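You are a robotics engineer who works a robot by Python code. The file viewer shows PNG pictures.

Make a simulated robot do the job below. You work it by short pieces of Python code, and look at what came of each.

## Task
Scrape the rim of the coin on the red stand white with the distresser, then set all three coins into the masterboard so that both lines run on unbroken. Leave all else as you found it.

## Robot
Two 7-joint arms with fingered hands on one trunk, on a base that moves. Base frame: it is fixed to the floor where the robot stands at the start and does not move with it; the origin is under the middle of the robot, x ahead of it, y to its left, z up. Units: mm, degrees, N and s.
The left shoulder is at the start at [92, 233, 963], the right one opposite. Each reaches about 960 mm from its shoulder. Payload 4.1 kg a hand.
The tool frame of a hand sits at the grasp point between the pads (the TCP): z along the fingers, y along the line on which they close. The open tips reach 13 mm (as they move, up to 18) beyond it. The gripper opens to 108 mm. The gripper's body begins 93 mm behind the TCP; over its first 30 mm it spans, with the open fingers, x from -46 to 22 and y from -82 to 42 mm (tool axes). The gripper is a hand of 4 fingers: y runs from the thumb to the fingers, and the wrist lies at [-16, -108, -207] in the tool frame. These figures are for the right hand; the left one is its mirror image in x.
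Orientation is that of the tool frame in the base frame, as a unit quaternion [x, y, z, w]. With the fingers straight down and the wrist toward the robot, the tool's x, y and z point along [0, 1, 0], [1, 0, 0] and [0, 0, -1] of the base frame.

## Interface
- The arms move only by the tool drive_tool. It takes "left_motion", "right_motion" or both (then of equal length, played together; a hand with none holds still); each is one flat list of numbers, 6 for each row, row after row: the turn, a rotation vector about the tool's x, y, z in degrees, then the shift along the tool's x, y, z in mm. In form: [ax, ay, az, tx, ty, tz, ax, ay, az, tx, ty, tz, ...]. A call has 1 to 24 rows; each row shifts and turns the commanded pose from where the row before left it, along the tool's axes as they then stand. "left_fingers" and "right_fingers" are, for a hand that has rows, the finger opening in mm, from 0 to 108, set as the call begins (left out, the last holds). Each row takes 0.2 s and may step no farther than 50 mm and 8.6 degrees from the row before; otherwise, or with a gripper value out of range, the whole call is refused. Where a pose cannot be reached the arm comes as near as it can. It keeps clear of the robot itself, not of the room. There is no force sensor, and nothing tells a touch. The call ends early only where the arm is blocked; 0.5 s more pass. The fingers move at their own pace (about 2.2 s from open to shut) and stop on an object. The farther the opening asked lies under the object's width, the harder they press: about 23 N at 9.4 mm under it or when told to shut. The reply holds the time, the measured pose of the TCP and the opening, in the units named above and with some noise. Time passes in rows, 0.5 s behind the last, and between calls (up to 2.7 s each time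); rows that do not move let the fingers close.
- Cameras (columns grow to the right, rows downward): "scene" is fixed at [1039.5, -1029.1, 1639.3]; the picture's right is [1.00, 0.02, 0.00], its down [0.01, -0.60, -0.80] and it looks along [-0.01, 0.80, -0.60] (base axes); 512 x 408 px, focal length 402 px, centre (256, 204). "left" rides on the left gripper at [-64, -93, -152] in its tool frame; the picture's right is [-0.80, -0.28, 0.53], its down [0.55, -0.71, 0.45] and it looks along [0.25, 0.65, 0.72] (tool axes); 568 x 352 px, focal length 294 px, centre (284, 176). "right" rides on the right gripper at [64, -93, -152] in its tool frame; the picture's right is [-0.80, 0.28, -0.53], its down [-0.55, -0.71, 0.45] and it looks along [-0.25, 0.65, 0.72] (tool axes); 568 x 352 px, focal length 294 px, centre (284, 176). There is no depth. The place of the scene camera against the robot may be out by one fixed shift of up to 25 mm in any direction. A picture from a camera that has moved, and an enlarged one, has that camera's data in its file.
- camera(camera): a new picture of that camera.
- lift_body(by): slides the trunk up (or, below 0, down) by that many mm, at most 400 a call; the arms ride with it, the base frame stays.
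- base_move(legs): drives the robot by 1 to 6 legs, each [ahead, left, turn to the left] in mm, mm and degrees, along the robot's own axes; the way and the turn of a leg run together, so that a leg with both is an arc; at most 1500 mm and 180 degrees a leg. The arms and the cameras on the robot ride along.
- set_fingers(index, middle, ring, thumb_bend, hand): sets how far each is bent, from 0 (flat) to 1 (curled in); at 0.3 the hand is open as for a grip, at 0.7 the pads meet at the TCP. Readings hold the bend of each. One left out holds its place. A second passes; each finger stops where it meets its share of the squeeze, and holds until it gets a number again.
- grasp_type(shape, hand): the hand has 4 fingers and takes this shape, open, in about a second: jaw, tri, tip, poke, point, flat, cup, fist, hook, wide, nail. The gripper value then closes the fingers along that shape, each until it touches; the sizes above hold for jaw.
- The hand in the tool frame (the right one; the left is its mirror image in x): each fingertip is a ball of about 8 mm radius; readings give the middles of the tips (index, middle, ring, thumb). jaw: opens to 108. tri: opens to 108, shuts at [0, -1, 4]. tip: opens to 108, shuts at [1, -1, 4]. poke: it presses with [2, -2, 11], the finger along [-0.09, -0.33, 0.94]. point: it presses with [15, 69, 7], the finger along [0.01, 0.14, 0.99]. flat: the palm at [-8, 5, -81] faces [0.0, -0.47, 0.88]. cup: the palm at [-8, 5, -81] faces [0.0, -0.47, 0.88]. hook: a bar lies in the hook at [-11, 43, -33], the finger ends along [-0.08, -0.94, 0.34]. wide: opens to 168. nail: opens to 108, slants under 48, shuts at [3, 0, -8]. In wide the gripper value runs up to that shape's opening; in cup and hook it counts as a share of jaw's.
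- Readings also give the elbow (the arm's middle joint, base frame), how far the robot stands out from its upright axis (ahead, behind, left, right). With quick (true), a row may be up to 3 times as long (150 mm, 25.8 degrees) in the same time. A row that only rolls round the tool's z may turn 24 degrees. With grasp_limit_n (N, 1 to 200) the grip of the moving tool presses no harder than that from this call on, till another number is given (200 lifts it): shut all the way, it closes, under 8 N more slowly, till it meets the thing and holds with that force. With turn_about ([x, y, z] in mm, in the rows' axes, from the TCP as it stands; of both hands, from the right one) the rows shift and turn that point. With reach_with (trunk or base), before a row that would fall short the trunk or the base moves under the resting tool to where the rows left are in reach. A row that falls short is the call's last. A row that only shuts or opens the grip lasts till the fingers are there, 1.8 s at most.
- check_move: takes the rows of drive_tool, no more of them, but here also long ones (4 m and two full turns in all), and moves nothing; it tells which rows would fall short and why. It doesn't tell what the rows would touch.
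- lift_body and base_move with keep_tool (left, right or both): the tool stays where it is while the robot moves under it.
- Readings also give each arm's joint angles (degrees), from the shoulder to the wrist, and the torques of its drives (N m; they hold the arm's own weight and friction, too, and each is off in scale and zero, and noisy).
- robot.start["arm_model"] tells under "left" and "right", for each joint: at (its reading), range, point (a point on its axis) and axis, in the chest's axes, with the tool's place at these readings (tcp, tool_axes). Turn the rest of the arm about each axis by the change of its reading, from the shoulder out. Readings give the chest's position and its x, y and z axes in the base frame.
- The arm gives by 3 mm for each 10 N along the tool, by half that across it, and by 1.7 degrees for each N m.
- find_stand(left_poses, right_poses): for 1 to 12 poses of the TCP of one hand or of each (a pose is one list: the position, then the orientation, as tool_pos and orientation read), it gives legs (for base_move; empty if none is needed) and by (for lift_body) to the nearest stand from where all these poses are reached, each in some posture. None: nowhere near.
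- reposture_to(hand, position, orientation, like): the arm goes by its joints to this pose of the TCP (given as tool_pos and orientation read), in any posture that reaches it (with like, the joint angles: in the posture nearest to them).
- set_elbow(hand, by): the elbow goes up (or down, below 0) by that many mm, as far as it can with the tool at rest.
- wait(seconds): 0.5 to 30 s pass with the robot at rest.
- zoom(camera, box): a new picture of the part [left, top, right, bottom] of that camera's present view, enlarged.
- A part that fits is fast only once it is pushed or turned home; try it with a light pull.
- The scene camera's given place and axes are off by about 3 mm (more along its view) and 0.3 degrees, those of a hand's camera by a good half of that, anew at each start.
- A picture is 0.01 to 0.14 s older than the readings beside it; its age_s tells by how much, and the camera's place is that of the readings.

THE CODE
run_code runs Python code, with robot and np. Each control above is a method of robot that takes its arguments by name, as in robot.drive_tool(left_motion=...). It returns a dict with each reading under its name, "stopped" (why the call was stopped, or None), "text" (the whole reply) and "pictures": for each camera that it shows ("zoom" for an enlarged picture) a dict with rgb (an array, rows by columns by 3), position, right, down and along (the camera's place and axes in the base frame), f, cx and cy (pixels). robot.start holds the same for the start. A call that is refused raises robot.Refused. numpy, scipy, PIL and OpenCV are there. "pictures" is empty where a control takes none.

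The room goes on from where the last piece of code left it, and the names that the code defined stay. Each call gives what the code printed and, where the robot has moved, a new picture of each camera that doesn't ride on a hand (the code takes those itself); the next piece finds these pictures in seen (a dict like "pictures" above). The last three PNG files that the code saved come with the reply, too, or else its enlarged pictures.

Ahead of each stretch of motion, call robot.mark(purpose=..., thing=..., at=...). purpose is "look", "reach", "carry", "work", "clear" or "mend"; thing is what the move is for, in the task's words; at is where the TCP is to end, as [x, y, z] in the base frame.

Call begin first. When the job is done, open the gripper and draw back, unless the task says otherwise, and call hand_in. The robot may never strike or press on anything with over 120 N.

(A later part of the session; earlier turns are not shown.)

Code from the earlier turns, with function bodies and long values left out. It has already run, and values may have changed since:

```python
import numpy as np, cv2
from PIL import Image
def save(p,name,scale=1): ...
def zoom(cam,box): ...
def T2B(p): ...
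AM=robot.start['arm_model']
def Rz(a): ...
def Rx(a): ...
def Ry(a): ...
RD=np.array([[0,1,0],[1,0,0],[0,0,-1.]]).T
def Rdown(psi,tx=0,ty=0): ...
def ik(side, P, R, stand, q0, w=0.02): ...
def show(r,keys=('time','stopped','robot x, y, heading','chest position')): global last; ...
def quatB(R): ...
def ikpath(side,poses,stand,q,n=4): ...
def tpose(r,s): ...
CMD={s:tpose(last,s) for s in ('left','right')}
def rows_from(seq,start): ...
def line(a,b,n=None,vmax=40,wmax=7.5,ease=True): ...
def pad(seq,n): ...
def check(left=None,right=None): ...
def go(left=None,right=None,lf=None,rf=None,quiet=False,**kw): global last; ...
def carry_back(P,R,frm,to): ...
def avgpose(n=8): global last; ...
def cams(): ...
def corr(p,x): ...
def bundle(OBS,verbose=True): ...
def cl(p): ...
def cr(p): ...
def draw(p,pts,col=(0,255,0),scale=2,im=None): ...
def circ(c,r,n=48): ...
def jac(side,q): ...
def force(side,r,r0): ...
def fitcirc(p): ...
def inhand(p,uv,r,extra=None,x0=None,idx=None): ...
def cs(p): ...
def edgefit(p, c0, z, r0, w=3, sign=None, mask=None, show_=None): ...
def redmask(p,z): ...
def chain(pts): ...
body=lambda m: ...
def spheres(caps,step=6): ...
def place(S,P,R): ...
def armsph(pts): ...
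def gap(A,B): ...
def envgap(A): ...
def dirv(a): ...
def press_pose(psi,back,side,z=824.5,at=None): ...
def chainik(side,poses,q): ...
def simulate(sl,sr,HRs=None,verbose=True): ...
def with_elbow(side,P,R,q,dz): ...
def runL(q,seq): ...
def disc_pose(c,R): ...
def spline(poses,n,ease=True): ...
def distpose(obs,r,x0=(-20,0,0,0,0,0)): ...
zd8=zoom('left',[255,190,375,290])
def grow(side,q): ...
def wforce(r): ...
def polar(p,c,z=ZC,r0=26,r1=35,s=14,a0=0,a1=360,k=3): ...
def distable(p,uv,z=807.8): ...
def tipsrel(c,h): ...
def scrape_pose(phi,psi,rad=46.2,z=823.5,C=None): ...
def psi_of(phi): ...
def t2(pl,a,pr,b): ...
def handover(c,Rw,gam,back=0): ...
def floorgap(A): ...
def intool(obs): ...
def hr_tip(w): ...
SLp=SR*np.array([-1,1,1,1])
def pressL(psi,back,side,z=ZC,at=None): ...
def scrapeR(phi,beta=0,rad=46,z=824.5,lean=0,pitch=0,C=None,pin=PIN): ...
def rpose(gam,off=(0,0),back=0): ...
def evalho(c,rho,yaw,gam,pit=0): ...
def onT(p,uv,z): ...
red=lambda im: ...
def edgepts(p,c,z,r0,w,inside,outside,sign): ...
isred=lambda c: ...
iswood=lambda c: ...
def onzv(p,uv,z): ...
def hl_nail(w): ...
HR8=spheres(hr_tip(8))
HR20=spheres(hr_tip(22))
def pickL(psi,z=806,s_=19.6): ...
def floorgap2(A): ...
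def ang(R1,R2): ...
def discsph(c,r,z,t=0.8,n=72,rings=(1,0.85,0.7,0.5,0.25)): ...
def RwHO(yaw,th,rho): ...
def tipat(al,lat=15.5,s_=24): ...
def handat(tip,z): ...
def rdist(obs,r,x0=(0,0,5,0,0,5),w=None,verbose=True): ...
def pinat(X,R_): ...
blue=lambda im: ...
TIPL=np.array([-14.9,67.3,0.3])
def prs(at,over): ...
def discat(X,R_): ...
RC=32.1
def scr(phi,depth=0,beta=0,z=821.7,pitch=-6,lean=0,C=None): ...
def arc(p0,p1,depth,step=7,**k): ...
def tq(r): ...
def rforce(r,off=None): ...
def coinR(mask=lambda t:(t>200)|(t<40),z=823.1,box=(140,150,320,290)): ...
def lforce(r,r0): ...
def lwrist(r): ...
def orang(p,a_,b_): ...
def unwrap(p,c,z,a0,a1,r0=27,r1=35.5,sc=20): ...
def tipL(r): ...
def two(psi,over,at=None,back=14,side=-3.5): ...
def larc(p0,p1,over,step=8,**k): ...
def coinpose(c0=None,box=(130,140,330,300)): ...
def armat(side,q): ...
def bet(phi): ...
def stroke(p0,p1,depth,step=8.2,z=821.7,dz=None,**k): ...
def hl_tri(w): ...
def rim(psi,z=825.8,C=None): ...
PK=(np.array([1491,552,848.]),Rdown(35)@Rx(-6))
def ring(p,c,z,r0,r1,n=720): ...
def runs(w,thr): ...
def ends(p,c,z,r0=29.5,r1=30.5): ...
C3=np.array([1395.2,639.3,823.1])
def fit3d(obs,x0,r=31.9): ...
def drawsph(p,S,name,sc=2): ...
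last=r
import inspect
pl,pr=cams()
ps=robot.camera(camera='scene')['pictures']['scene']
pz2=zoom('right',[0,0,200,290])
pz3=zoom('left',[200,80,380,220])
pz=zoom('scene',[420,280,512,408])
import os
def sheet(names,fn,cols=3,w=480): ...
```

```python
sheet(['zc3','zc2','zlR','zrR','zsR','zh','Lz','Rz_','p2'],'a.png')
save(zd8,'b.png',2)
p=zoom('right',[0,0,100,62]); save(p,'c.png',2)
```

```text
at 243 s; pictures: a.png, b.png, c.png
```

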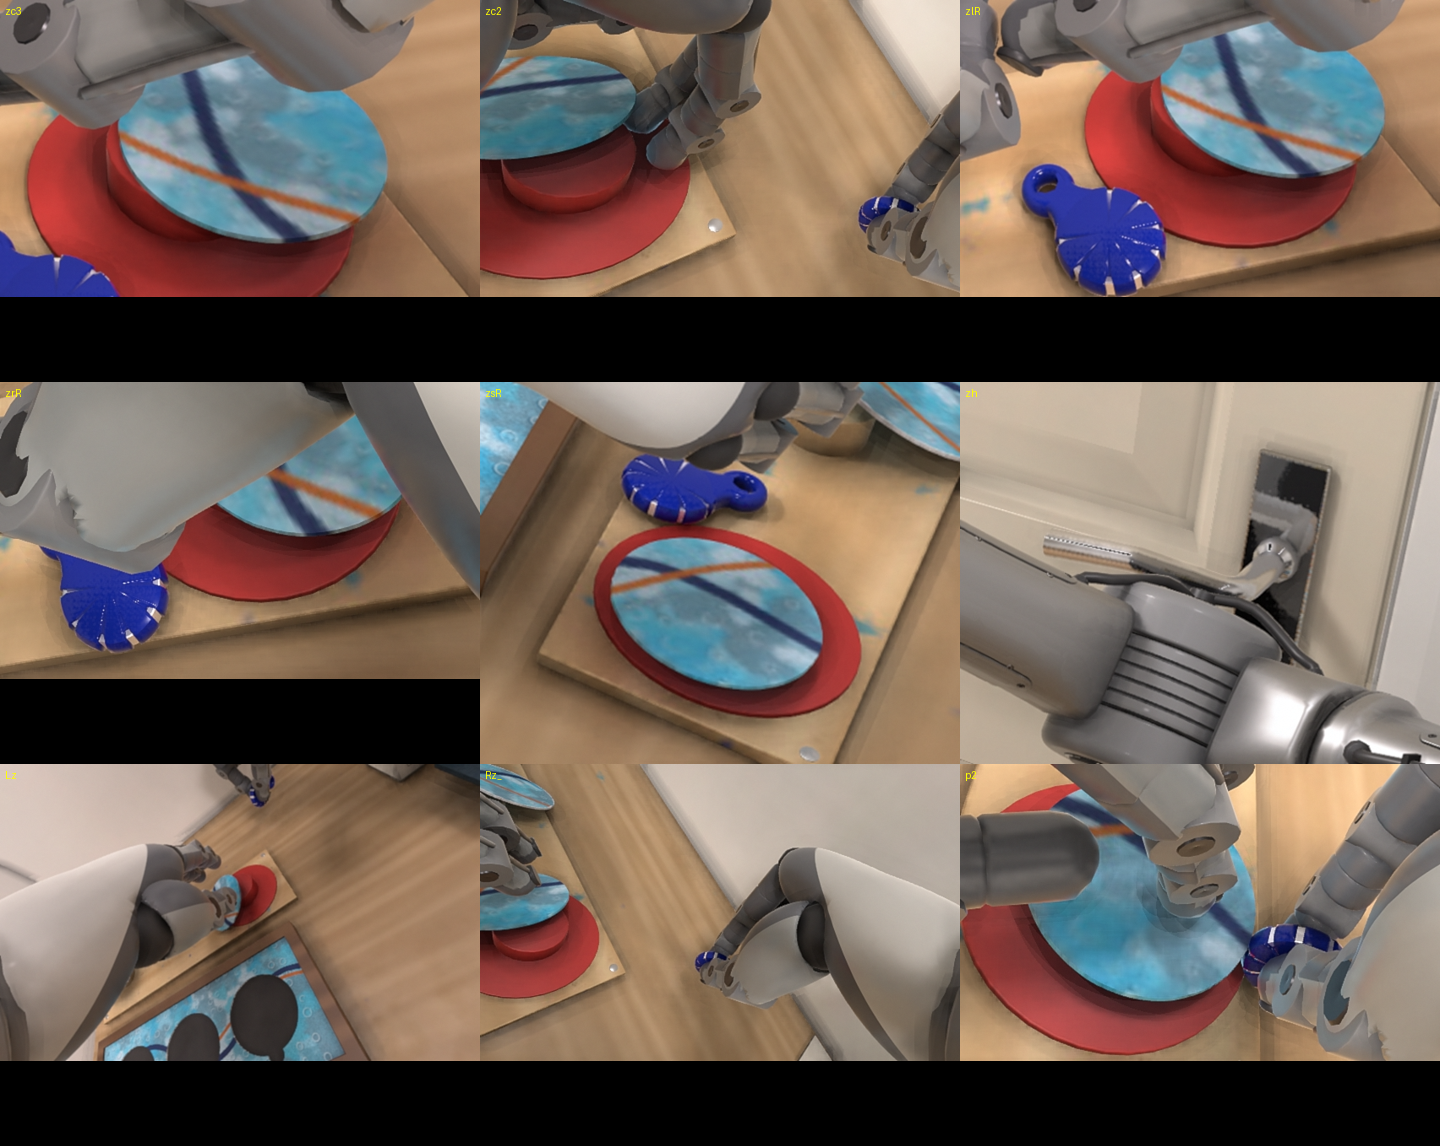

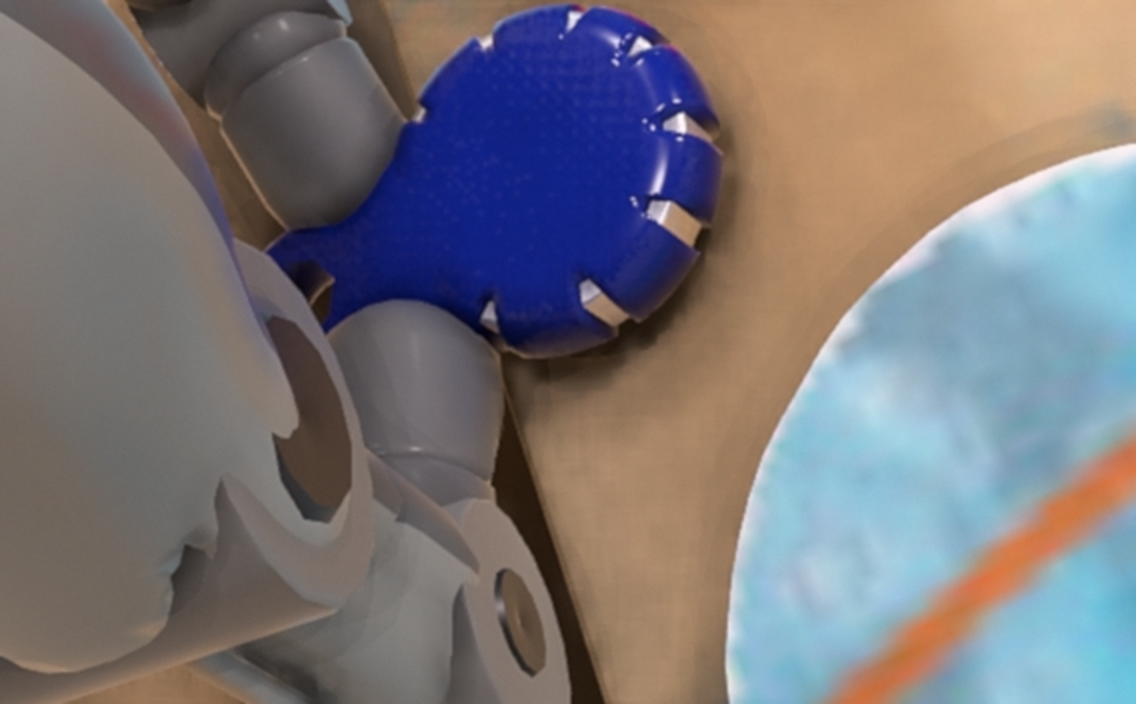

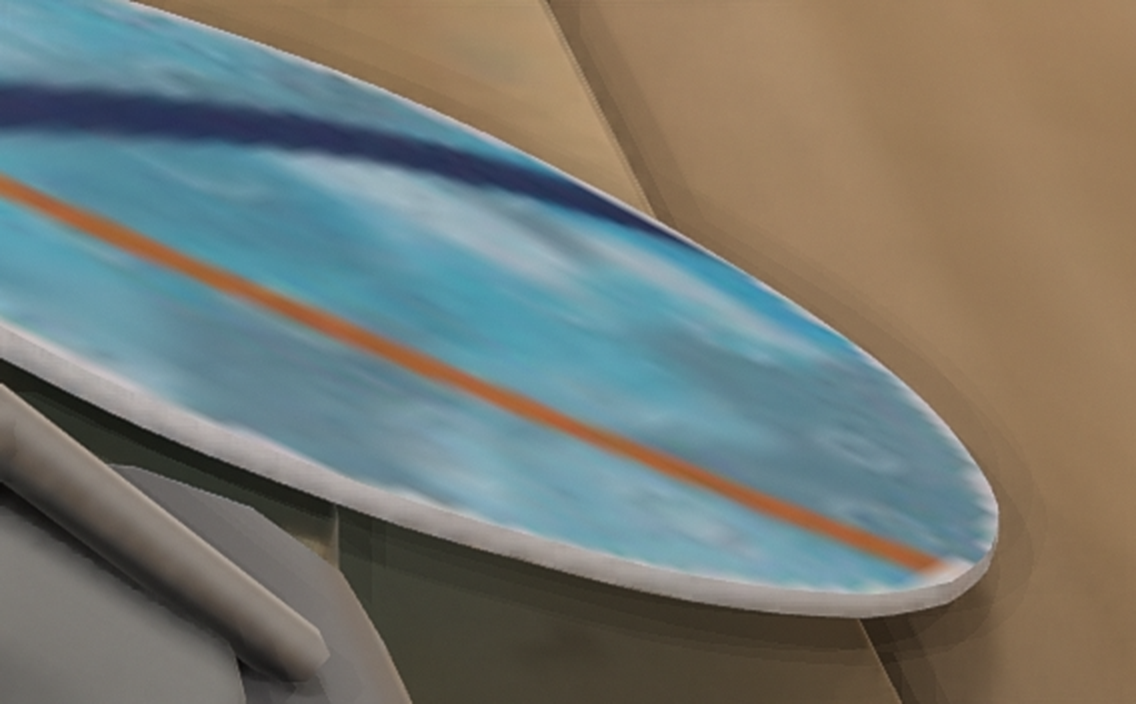

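```python
p=zoom('right',[40,125,115,172]); save(p,'a.png',2)
p=zoom('right',[0,150,95,209]); save(p,'b.png',2)
p=zoom('left',[235,120,315,170]); save(p,'c.png',2)
```

```text
at 243 s; pictures: a.png, b.png, c.png
```

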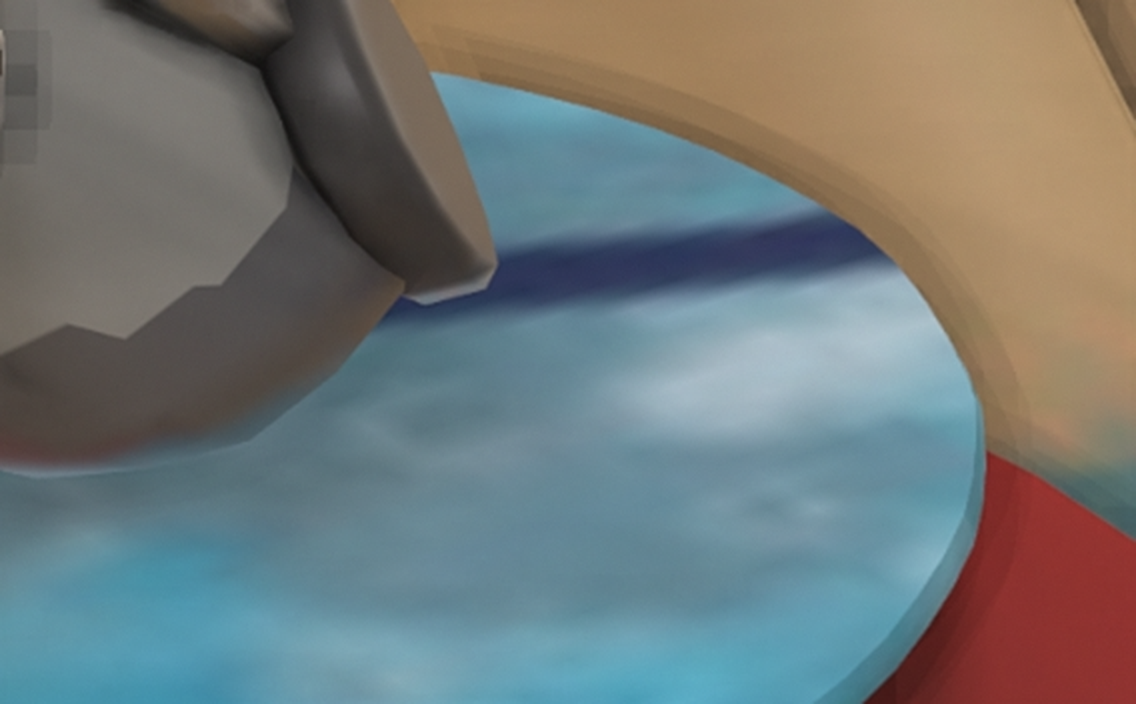

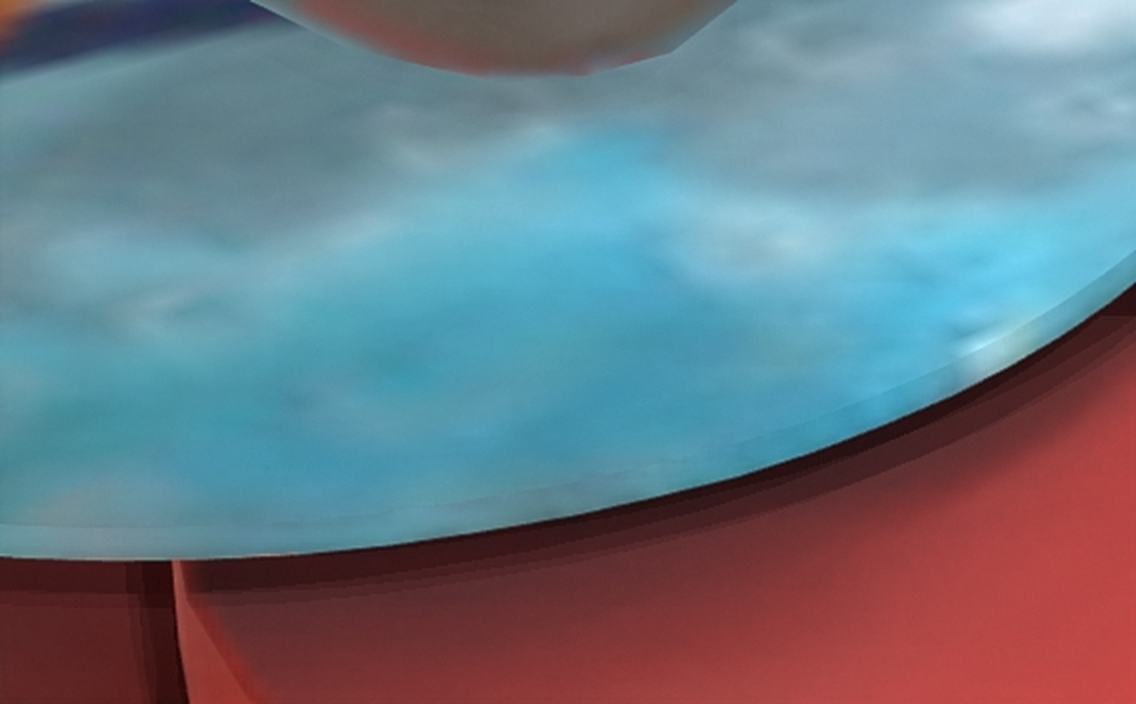

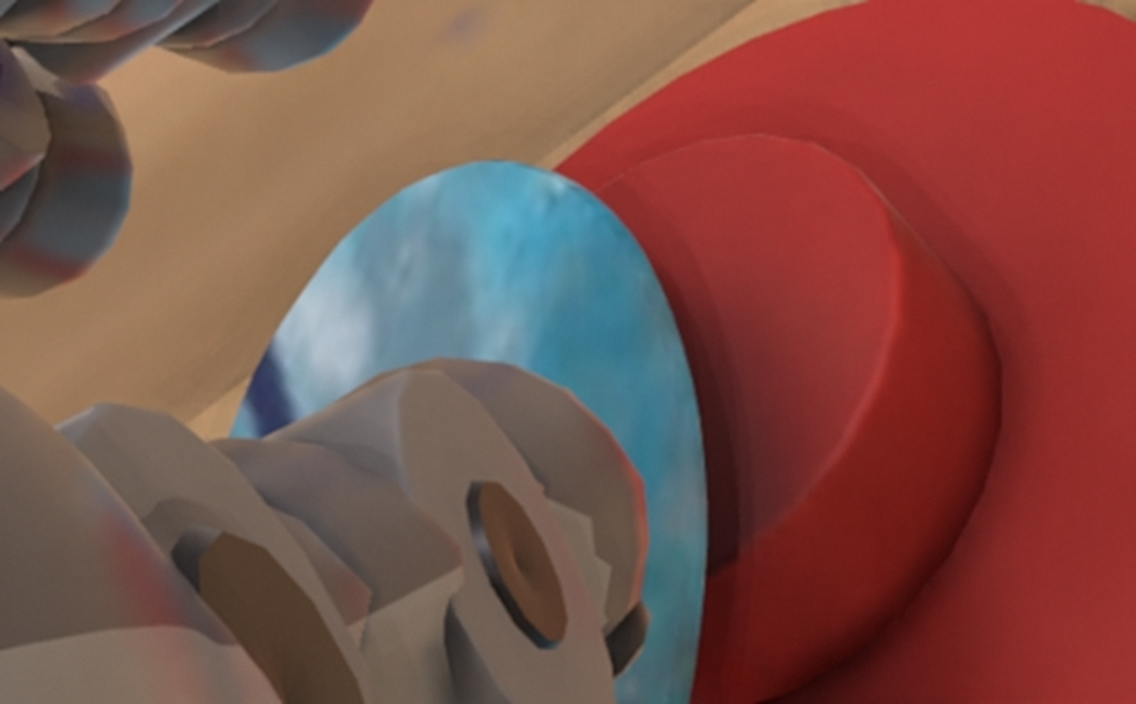

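```python
r=robot.wait(seconds=0.5); show(r); print(r['left_bend'],r['left_fingertips'],r['right_fingertips'])
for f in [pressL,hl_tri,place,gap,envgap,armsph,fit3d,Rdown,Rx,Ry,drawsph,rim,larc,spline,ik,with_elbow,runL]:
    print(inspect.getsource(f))
print(SLp.round(0).tolist()); print(RD, C3, RC, TIPL)
```

```text
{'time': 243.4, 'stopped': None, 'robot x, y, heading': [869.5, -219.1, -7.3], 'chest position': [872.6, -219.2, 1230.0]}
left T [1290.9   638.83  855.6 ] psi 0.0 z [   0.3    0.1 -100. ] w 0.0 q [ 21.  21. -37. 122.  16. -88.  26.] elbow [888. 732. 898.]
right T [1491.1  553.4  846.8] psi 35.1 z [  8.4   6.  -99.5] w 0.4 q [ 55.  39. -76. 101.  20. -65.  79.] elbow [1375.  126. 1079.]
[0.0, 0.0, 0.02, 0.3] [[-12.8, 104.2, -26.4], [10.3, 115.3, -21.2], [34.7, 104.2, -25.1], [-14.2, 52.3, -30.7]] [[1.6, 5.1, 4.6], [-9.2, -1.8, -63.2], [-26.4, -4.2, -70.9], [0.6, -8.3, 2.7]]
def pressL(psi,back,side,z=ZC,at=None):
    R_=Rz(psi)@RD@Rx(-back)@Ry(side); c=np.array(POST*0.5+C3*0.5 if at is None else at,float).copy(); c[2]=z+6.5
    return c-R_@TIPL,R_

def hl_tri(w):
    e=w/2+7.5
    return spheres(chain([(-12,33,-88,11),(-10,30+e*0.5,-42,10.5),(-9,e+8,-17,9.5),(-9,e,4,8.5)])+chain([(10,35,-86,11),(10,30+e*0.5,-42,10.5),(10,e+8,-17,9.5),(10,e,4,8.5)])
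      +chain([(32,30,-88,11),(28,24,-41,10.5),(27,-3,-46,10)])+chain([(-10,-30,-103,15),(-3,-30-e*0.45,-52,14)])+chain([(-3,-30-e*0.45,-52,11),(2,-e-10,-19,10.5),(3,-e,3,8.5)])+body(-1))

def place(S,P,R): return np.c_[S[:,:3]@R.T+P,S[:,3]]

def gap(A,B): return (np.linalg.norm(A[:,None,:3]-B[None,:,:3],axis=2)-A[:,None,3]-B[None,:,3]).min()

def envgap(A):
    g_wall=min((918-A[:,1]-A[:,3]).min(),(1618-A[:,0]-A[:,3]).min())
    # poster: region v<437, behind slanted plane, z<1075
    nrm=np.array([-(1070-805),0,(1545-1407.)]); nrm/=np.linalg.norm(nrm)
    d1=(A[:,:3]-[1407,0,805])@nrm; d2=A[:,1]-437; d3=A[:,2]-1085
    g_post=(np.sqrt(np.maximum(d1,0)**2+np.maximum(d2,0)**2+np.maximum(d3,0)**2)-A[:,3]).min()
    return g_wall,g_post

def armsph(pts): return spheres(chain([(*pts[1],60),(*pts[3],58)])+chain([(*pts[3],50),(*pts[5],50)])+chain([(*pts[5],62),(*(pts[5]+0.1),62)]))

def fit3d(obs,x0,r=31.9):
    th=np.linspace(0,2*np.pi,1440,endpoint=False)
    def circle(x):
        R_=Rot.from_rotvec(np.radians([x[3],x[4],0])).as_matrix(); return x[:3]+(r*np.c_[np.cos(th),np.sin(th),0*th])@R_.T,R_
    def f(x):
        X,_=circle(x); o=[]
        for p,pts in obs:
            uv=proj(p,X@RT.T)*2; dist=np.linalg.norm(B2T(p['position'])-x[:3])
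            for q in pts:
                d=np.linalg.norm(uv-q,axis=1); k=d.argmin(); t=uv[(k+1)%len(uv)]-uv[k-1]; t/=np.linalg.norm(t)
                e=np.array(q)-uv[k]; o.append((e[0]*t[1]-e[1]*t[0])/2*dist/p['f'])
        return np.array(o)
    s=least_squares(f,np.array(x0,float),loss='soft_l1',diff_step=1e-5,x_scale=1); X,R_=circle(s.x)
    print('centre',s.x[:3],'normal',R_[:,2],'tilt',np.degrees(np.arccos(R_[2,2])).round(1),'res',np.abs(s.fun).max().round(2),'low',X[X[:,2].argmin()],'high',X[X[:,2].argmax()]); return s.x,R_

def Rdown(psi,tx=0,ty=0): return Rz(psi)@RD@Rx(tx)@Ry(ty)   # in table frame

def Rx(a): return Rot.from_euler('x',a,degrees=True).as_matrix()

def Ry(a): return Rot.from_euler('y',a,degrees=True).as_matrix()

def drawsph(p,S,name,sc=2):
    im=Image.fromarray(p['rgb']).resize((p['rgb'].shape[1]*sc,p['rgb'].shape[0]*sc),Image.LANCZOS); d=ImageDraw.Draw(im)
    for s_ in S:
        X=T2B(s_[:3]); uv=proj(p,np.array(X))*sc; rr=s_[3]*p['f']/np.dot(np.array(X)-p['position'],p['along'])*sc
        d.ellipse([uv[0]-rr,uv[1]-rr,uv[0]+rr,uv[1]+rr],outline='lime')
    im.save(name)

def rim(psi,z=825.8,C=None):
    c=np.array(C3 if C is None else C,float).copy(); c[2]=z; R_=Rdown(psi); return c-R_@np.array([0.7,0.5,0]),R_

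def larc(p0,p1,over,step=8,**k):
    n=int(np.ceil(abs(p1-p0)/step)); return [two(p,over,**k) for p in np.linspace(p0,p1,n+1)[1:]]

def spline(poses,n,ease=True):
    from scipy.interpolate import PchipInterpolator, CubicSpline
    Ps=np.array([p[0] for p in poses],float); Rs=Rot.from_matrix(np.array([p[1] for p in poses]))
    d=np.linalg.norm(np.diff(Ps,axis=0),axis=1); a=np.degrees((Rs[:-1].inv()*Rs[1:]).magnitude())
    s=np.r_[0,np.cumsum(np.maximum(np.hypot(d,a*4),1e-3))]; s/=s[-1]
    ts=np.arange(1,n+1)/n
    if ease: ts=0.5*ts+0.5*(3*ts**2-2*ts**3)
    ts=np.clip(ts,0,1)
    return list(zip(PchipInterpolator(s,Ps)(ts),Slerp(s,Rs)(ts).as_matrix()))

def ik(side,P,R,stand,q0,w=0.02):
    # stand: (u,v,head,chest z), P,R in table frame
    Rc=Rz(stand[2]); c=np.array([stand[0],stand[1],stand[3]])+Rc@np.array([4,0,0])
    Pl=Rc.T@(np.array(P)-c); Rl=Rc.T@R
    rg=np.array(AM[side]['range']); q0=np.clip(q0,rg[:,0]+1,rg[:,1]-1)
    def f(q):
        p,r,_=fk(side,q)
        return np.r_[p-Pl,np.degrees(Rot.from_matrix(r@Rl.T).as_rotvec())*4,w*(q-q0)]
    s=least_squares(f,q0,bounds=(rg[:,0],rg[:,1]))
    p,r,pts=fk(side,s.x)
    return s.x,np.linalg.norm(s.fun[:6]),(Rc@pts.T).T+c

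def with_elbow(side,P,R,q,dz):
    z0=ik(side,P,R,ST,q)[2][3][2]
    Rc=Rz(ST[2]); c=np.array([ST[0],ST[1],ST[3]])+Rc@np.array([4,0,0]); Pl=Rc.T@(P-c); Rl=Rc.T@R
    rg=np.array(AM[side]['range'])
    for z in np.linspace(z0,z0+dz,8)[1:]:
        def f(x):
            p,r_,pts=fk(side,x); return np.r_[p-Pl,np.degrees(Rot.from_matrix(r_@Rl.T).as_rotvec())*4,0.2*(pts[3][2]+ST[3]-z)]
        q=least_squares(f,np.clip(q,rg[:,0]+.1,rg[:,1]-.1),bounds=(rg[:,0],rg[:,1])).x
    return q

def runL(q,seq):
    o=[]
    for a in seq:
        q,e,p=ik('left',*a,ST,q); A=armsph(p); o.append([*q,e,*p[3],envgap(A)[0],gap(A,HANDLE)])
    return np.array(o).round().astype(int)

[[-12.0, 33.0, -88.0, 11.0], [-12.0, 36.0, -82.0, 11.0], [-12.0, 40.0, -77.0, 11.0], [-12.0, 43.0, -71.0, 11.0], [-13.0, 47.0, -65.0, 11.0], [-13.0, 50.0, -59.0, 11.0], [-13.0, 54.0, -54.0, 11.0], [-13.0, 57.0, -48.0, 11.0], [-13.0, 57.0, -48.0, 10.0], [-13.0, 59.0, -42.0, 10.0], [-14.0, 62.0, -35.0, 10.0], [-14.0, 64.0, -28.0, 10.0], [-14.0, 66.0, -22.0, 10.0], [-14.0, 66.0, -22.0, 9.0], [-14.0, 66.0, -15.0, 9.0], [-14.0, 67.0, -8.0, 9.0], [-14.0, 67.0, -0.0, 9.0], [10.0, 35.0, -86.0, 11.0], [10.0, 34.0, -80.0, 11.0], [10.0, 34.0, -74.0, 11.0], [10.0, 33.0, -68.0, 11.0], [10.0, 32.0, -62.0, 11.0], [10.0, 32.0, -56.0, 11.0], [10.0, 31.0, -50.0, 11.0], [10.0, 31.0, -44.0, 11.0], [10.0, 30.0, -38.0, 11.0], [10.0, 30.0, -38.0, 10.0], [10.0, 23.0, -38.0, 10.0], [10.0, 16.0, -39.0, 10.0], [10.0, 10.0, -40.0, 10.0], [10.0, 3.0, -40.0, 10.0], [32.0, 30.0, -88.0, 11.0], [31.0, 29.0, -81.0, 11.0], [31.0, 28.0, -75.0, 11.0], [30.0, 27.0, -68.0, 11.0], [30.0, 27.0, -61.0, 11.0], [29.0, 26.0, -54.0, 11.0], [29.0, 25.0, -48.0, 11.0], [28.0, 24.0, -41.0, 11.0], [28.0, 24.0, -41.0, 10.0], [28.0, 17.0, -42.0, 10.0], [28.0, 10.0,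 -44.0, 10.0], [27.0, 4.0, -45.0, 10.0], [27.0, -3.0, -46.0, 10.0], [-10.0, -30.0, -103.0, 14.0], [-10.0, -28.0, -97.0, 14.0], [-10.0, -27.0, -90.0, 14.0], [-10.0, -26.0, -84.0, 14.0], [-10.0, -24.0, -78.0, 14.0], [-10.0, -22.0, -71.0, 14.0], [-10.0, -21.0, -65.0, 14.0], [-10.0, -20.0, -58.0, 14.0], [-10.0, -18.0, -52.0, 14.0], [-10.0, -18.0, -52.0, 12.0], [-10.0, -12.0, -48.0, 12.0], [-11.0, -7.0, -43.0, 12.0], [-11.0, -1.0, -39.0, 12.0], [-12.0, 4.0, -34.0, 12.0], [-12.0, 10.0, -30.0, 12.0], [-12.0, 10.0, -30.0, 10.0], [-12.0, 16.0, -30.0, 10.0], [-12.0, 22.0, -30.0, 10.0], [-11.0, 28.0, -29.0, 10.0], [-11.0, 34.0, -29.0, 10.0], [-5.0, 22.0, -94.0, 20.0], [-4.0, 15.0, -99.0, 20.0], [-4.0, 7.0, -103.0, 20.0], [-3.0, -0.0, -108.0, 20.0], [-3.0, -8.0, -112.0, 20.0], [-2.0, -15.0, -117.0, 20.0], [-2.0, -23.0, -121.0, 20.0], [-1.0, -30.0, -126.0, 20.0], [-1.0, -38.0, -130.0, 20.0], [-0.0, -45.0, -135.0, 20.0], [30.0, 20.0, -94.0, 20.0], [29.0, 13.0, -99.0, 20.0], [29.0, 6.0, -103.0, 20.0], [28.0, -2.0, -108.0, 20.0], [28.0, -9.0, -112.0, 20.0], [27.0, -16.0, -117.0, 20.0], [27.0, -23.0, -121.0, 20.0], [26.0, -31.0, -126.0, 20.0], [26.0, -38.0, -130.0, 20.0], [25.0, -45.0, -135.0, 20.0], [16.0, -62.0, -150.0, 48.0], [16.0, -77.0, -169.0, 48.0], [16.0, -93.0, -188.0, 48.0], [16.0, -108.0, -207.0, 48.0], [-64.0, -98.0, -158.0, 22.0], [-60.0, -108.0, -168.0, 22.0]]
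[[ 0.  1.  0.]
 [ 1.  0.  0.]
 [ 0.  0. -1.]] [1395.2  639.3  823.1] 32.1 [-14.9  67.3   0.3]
at 243 s; pictures: scene
```

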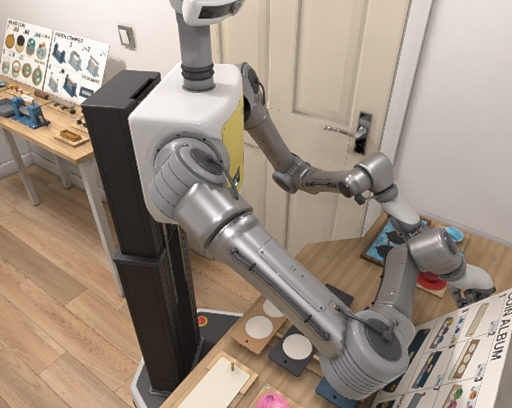

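```python
FM=np.array([10.3,115.3,-21.2]); FI=np.array([-12.8,104.2,-26.4]); FR=np.array([34.7,104.2,-25.1]); FT=np.array([-14.2,52.3,-30.7])
SLf=spheres(chain([(-12,33,-88,11),(-12.4,64,-62,10.5),(-12.6,87,-42,9.5),(*FI,8.5)])+chain([(10,35,-86,11),(10,70,-60,10.5),(10,96,-38,9.5),(*FM,8.5)])+chain([(32,30,-88,11),(33,63,-62,10.5),(34,87,-41,9.5),(*FR,8.5)])
   +chain([(-10,-30,-103,15),(-12,2,-62,14)])+chain([(-12,2,-62,11),(-13,32,-42,10),(*FT,8.5)])+body(-1))
SL=SLf
print(AM['left']['range'])
def flat(at,z,psi=0,th=15,roll=0,tip=None):
    R_=Rz(psi)@RD@Rx(th)@Ry(roll); c=np.array([at[0],at[1],z],float)
    return c-R_@(FM if tip is None else tip),R_
qL=np.array(last['left_joint angles'])
for th in (0,10,20):
    for psi in (10,0,-20,-42,-70,-90):
        q=qL; seq=line(CMD['left'],flat((1400,636),830,psi,th),n=10)
        o=runL(q,seq); print(th,psi,o[-1])
pl,pr=cams(); drawsph(pr,place(SLf,*tpose(last,'left')),'r.png'); drawsph(pl,place(SLf,*tpose(last,'left'))[:-6],'l.png')
```

```text
[[-66.0, 170.0], [-23.0, 147.0], [-147.0, 147.0], [2.0, 144.0], [-164.0, 164.0], [-115.0, 115.0], [-172.0, 172.0]]
0 10 [ 16  15 -42 117   2 -86  34   0 882 683 875 176 168]
0 0 [ 17  20 -40 118  12 -81  25   0 872 715 886 144 142]
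0 -20 [ 21  29 -36 116  35 -74   5   0 870 775 919  84  79]
0 -42 [ 29  34 -33 105  60 -72 -23   0 900 816 960  43  18]
0 -70 [  43   30  -33   80   80  -83  -61    0  987  817 1009    8   -8]
0 -90 [  56   22  -36   53   85  -93  -89    0 1074  779 1060   -4   40]
10 10 [ 23  14 -40 116  12 -99  35   0 927 693 892 166 149]
10 0 [ 24  19 -39 117  20 -95  27   0 918 723 902 136 121]
10 -20 [ 27  27 -36 114  38 -88   8   0 913 777 933  82  63]
10 -42 [ 34  32 -35 105  57 -83 -17   0 934 814 973  45   9]
10 -70 [  45   31  -37   85   74  -87  -53    0  999  819 1021   40  -11]
10 -90 [  55   25  -40   65   79  -92  -79    0 1064  792 1060   32   26]
20 10 [  29   12  -37  112   21 -110   36    0  970  695  912  164  140]
20 0 [  30   17  -37  113   28 -106   28    0  963  724  922  135  112]
20 -20 [  34   24  -37  110   42 -100   10    0  959  773  951   86   56]
20 -42 [ 39  29 -38 103  55 -94 -13   0 972 807 988  52   8]
20 -70 [  49   30  -41   87   67  -92  -46    0 1017  815 1034   44   -7]
20 -90 [  56   26  -45   73   73  -93  -71    0 1063  797 1066   62   23]
Traceback (most recent call last):
  File "code181", line 14, in <module>
    pl,pr=cams(); drawsph(pr,place(SLf,*tpose(last,'left')),'r.png'); drawsph(pl,place(SLf,*tpose(last,'left'))[:-6],'l.png')
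                  ~~~~~~~^^^^^^^^^^^^^^^^^^^^^^^^^^^^^^^^^^^^^^^^^^^
  File "code169", line 6, in drawsph
    d.ellipse([uv[0]-rr,uv[1]-rr,uv[0]+rr,uv[1]+rr],outline='lime')
    ~~~~~~~~~^^^^^^^^^^^^^^^^^^^^^^^^^^^^^^^^^^^^^^^^^^^^^^^^^^^^^^
ValueError: x1 must be greater than or equal to x0
at 243 s; pictures: none, as the robot has not moved
```

```python
TH=12
tgt=flat((1399.2,643),828.2,0,TH)
robot.mark(purpose='mend',thing='coin on the red stand',at=list(T2B(tgt[0])))
seq=line(CMD['left'],flat((1398.8,645.5),840,0,TH),n=4)+line(flat((1398.8,645.5),840,0,TH),tgt,n=5,ease=False)
print(simulate(seq,[CMD['right']],HR20,verbose=False).min(0).round())
r=go(left=seq)
def tipsL(r):
    P,R=tpose(r,'left'); return (P+np.array(r['left_fingertips'])@R.T).round(1)
print(tipsL(r),r['left_bend'])
pl,pr=cams(); save(pl,'l.png',2); save(pr,'r.png',2)
```

```text
[  74.  127.  176.   81.   34.    0.    0.  728.  901. 1078.  -99.  -65.]
{'time': 245.7, 'stopped': None}
left T [1283.11  632.86  831.6 ] psi 0.0 z [-20.7   0.3 -97.8] w 0.0 q [ 25.  19. -38. 117.  22. -97.  27.] elbow [918. 727. 907.]
right T [1491.16  553.31  846.7 ] psi 35.1 z [  8.2   6.2 -99.5] w 0.4 q [ 55.  39. -76. 101.  20. -65.  79.] elbow [1375.  126. 1079.]
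left err [1.09 0.16 0.16] [ 0.19 -0.04 -0.02]
[[1390.5  620.   835.8]
 [1401.   643.5  829.9]
 [1390.5  668.   834.1]
 [1342.4  618.6  849.8]] [0.0, 0.0, 0.0, 0.3]
at 246 s; pictures: scene, l.png, r.png
```

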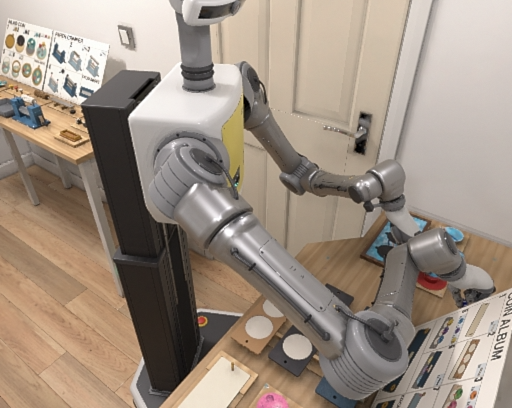

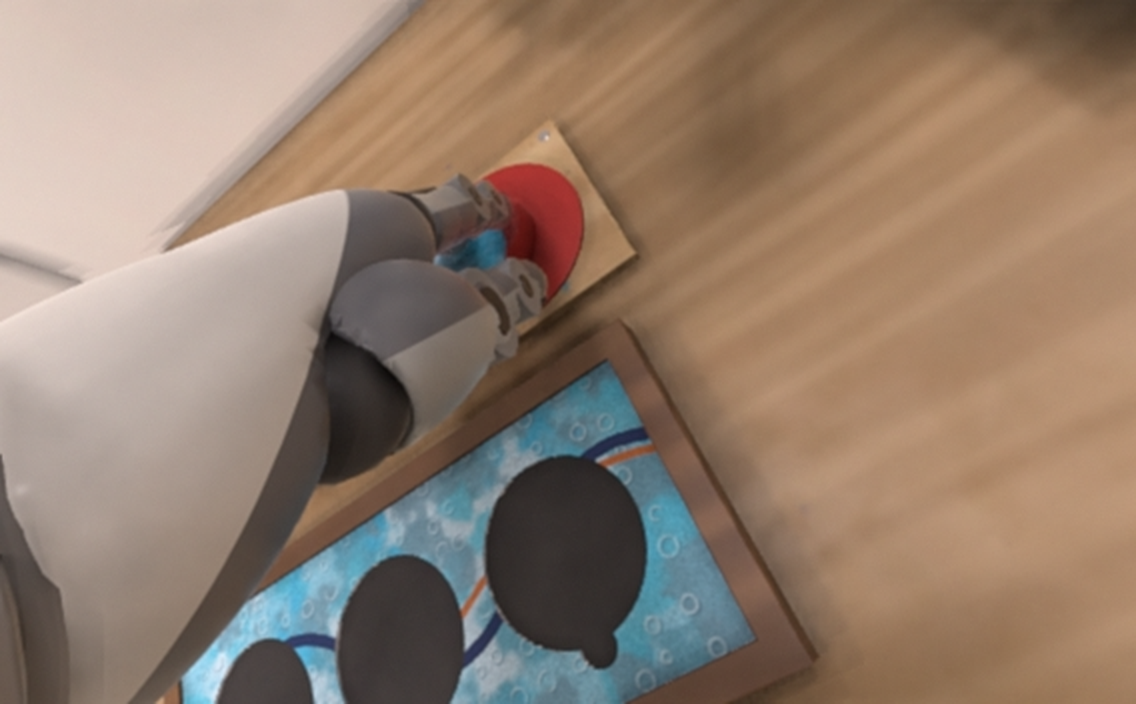

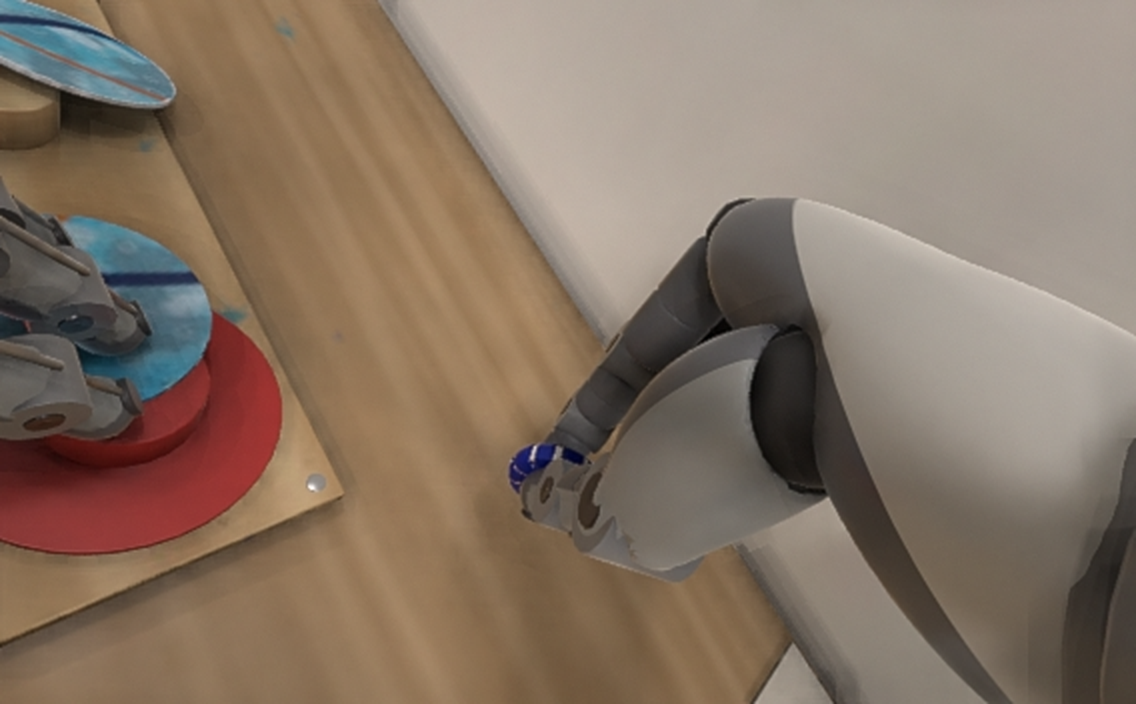

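```python
p=zoom('right',[0,95,215,228]); save(p,'r.png',2)
m=lambda t:((t%360>305)|(t%360<105))
c,res_,n=edgefit(cr(p),(1396.4,657.5),823.1,32,w=4,sign=blue,mask=m); c,res_,n=edgefit(cr(p),c,823.1,32,w=2,sign=blue,mask=m); print(c,res_,n)
print(r['left_joint torques'], r['left_fingertips'])
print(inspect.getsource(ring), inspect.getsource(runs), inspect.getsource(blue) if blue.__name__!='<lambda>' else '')
```

```text
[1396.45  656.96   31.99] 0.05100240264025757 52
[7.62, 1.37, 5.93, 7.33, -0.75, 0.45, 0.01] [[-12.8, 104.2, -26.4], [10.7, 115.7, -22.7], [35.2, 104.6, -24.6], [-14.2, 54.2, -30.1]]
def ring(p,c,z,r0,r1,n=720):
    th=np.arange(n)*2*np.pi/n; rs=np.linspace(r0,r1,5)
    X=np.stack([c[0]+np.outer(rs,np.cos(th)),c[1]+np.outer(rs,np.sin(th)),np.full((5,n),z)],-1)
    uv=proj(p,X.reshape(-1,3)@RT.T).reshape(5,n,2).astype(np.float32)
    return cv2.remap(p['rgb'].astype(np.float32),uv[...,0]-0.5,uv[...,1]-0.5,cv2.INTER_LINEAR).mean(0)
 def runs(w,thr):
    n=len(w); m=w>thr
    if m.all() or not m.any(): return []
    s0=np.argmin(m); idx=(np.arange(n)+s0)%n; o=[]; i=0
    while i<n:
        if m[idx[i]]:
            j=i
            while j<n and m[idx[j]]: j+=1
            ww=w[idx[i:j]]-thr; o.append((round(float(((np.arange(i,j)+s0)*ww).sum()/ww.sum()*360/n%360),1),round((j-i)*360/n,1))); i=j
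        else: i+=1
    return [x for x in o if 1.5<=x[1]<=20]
at 246 s; pictures: r.png
```

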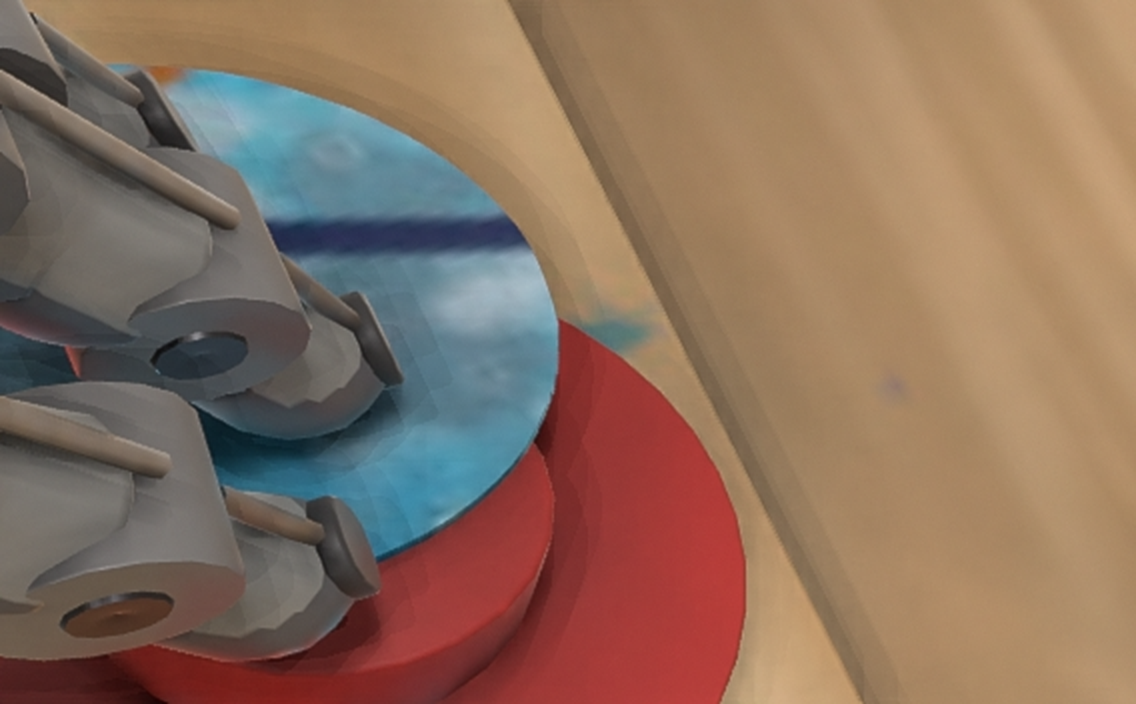

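```python
a0=flat((1399.2,643),828.2,0,TH); a1=flat((1399.2+4.8,643-24.6),828.2,0,TH)
robot.mark(purpose='mend',thing='coin on the red stand',at=list(T2B(a1[0])))
r=go(left=line(a0,a1,n=6)); print(tipsL(r))
p=zoom('right',[0,120,215,253]); save(p,'r.png',2)
m=lambda t:((t%360>290)|(t%360<95))
c,res_,n=edgefit(cr(p),(1401,633.5),823.1,32,w=4,sign=blue,mask=m); c,res_,n=edgefit(cr(p),c,823.1,32,w=2,sign=blue,mask=m); print(c,res_,n, ends(cr(p),c,823.1))
```

```text
{'time': 247.4, 'stopped': None}
left T [1287.15  607.74  832.3 ] psi 0.1 z [-20.2   0.5 -97.9] w 0.0 q [ 25.  17. -40. 116.  20. -98.  29.] elbow [928. 712. 904.]
right T [1491.07  553.26  846.8 ] psi 35.1 z [  8.2   6.2 -99.5] w 0.4 q [ 55.  39. -76. 101.  20. -65.  79.] elbow [1375.  126. 1079.]
left err [ 0.34 -0.36  0.86] [ 0.3  -0.35  0.07]
[[1394.6  595.   837. ]
 [1403.4  618.8  830.1]
 [1394.5  643.1  835.5]
 [1346.3  593.5  850.8]]
[1400.56  632.89   32.06] 0.06114872071432487 55 {'orange': [(80.6, 6.5)], 'blue': [(9.9, 8.5)]}
at 247 s; pictures: scene, r.png
```

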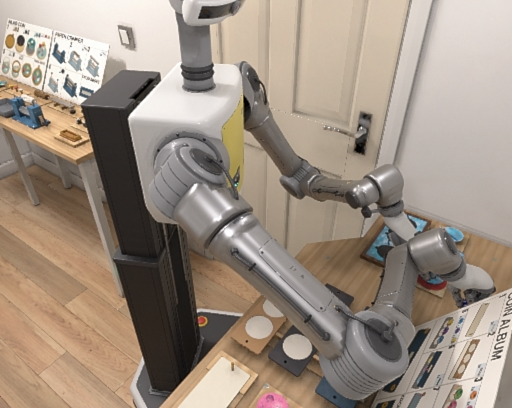

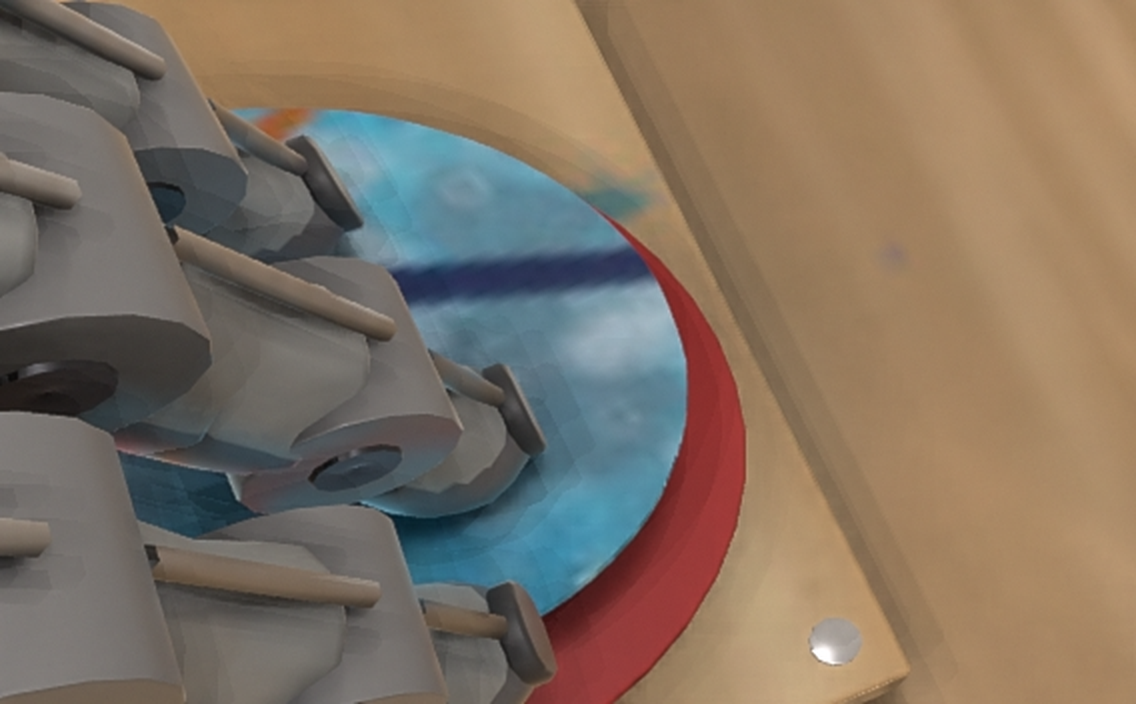

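```python
C3=np.array([1400.6,632.9,823.1])
def hold(psi,over,th=None,off=3.5,C=None,roll=0):
    C=C3 if C is None else C
    return flat(C[:2]+off*dirv(psi)[:2],830.0-over,psi,TH if th is None else th,roll)
for th in (12,25):
  for psi in (0,-15,-30,-45):
    A=place(SLf,*hold(psi,2,th)); o=[]
    for ph in (-105,-95,-85,-70,-50,-30,-10,10):
        b=scr(ph,3,beta=bet(ph)); B=place(HR20,*b); o.append(round(gap(A,B)))
    print(th,psi,o)
print(HR20.shape, HR8.shape); print(PK)
```

```text
12 0 [-50, -53, -52, -31, 8, 20, 25, 25]
12 -15 [-55, -40, -24, -2, 18, 25, 26, 24]
12 -30 [-30, -10, 5, 16, 24, 25, 23, 17]
12 -45 [0, 15, 17, 22, 25, 24, 17, 11]
25 0 [-44, -47, -48, -26, 4, 18, 24, 25]
25 -15 [-50, -36, -19, -3, 16, 24, 26, 22]
25 -30 [-25, -5, 3, 15, 22, 25, 21, 16]
25 -45 [1, 14, 16, 20, 25, 22, 15, 11]
(91, 4) (91, 4)
(array([1491.,  552.,  848.]), array([[-0.57,  0.81,  0.09],
       [ 0.82,  0.57,  0.06],
       [ 0.  ,  0.1 , -0.99]]))
at 247 s; pictures: none, as the robot has not moved
```

```python
up0=flat((1404,619),836,0,TH); up1=hold(-30,-6); dn=hold(-30,10)
sl=line(CMD['left'],up0,n=1)+line(up0,up1,n=5)+line(up1,dn,n=3)
pre=scr(-25,-8,z=824); sr=[CMD['right']]*2+spline([CMD['right'],scr(-35,-35,z=835),pre,scr(-25,-3)],7)
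o=simulate(sl,sr,HR20)
print(runL(np.array(last['left_joint angles']),sl)[-1])
```

```text
hands, Lwall, Lposter, Rwall, Rposter, eL, eR, Lelbow v,z, Relbow z, q6L, q6R
[[  55  143  153   81   34    0    0  716  906 1078  -99  -65]
 [  61  131  155   81   34    0    0  728  911 1078  -97  -65]
 [  71  114  159   83   35    0    0  745  920 1080  -95  -62]
 [  76   97  164   87   37    0    0  762  931 1084  -92  -58]
 [  73   82  170   93   41    0    0  777  941 1088  -91  -54]
 [  63   73  174   99   46    0    0  786  948 1093  -90  -50]
 [  51   74  174  105   49    0    0  785  946 1097  -89  -46]
 [  41   76  173  112   48    0    0  783  945 1099  -89  -42]
 [  31   77  173  121   52    0    0  782  943 1097  -88  -41]]
[ 30  27 -35 109  45 -88  -4   0 930 782 943  77  52]
at 247 s; pictures: none, as the robot has not moved
```

```python
up1=hold(-20,-6); dn=hold(-20,10)
sl=line(CMD['left'],up0,n=1)+line(up0,up1,n=4)+line(up1,dn,n=3)
sr=[CMD['right']]*1+spline([CMD['right'],scr(-35,-35,z=835),pre,scr(-25,-3)],7)
robot.mark(purpose='reach',thing='rim of the coin on the red stand',at=list(T2B(sr[-1][0])))
r=go(left=sl,right=sr,grasp_limit_n=200); print(tipsL(r),r['left_bend'],r['left_joint torques'],r['right_fingertips'])
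OFFR=tq(r)
pl,pr=cams(); save(pl,'l.png',2); save(pr,'r.png',2)
c,res_,p=coinpose(); print(c,res_); save(p,'a.png',2)
```

```text
{'time': 249.8, 'stopped': None}
left T [1292.13  661.76  826.2 ] psi -20.1 z [-16.9   6.5 -98.4] w 0.0 q [ 27.  25. -36. 114.  36. -89.   7.] elbow [919. 766. 926.]
right T [1444.35  613.12  828.7 ] psi 64.7 z [  5.1   9.2 -99.4] w 0.4 q [ 60.  37. -82.  96.  29. -42.  57.] elbow [1380.  155. 1095.]
left err [ 1.88 -0.35  2.96] [-0.36 -1.56 -0.11]
right err [-0.79  2.08  0.47] [-0.13 -0.34 -0.32]
[[1388.4  612.8  833.3]
 [1407.6  630.5  827.9]
 [1405.   657.9  831.6]
 [1342.4  628.2  846. ]] [0.0, 0.0, 0.0, 0.3] [6.86, 4.79, 5.75, 3.61, -0.31, 0.0, -0.06] [[1.6, 5.1, 4.6], [-9.2, -1.8, -63.2], [-26.4, -4.2, -70.9], [1.3, -8.2, 1.8]]
[1401.92  631.59   32.26] 0.04085834381555742
at 250 s; pictures: scene, l.png, r.png, a.png
```

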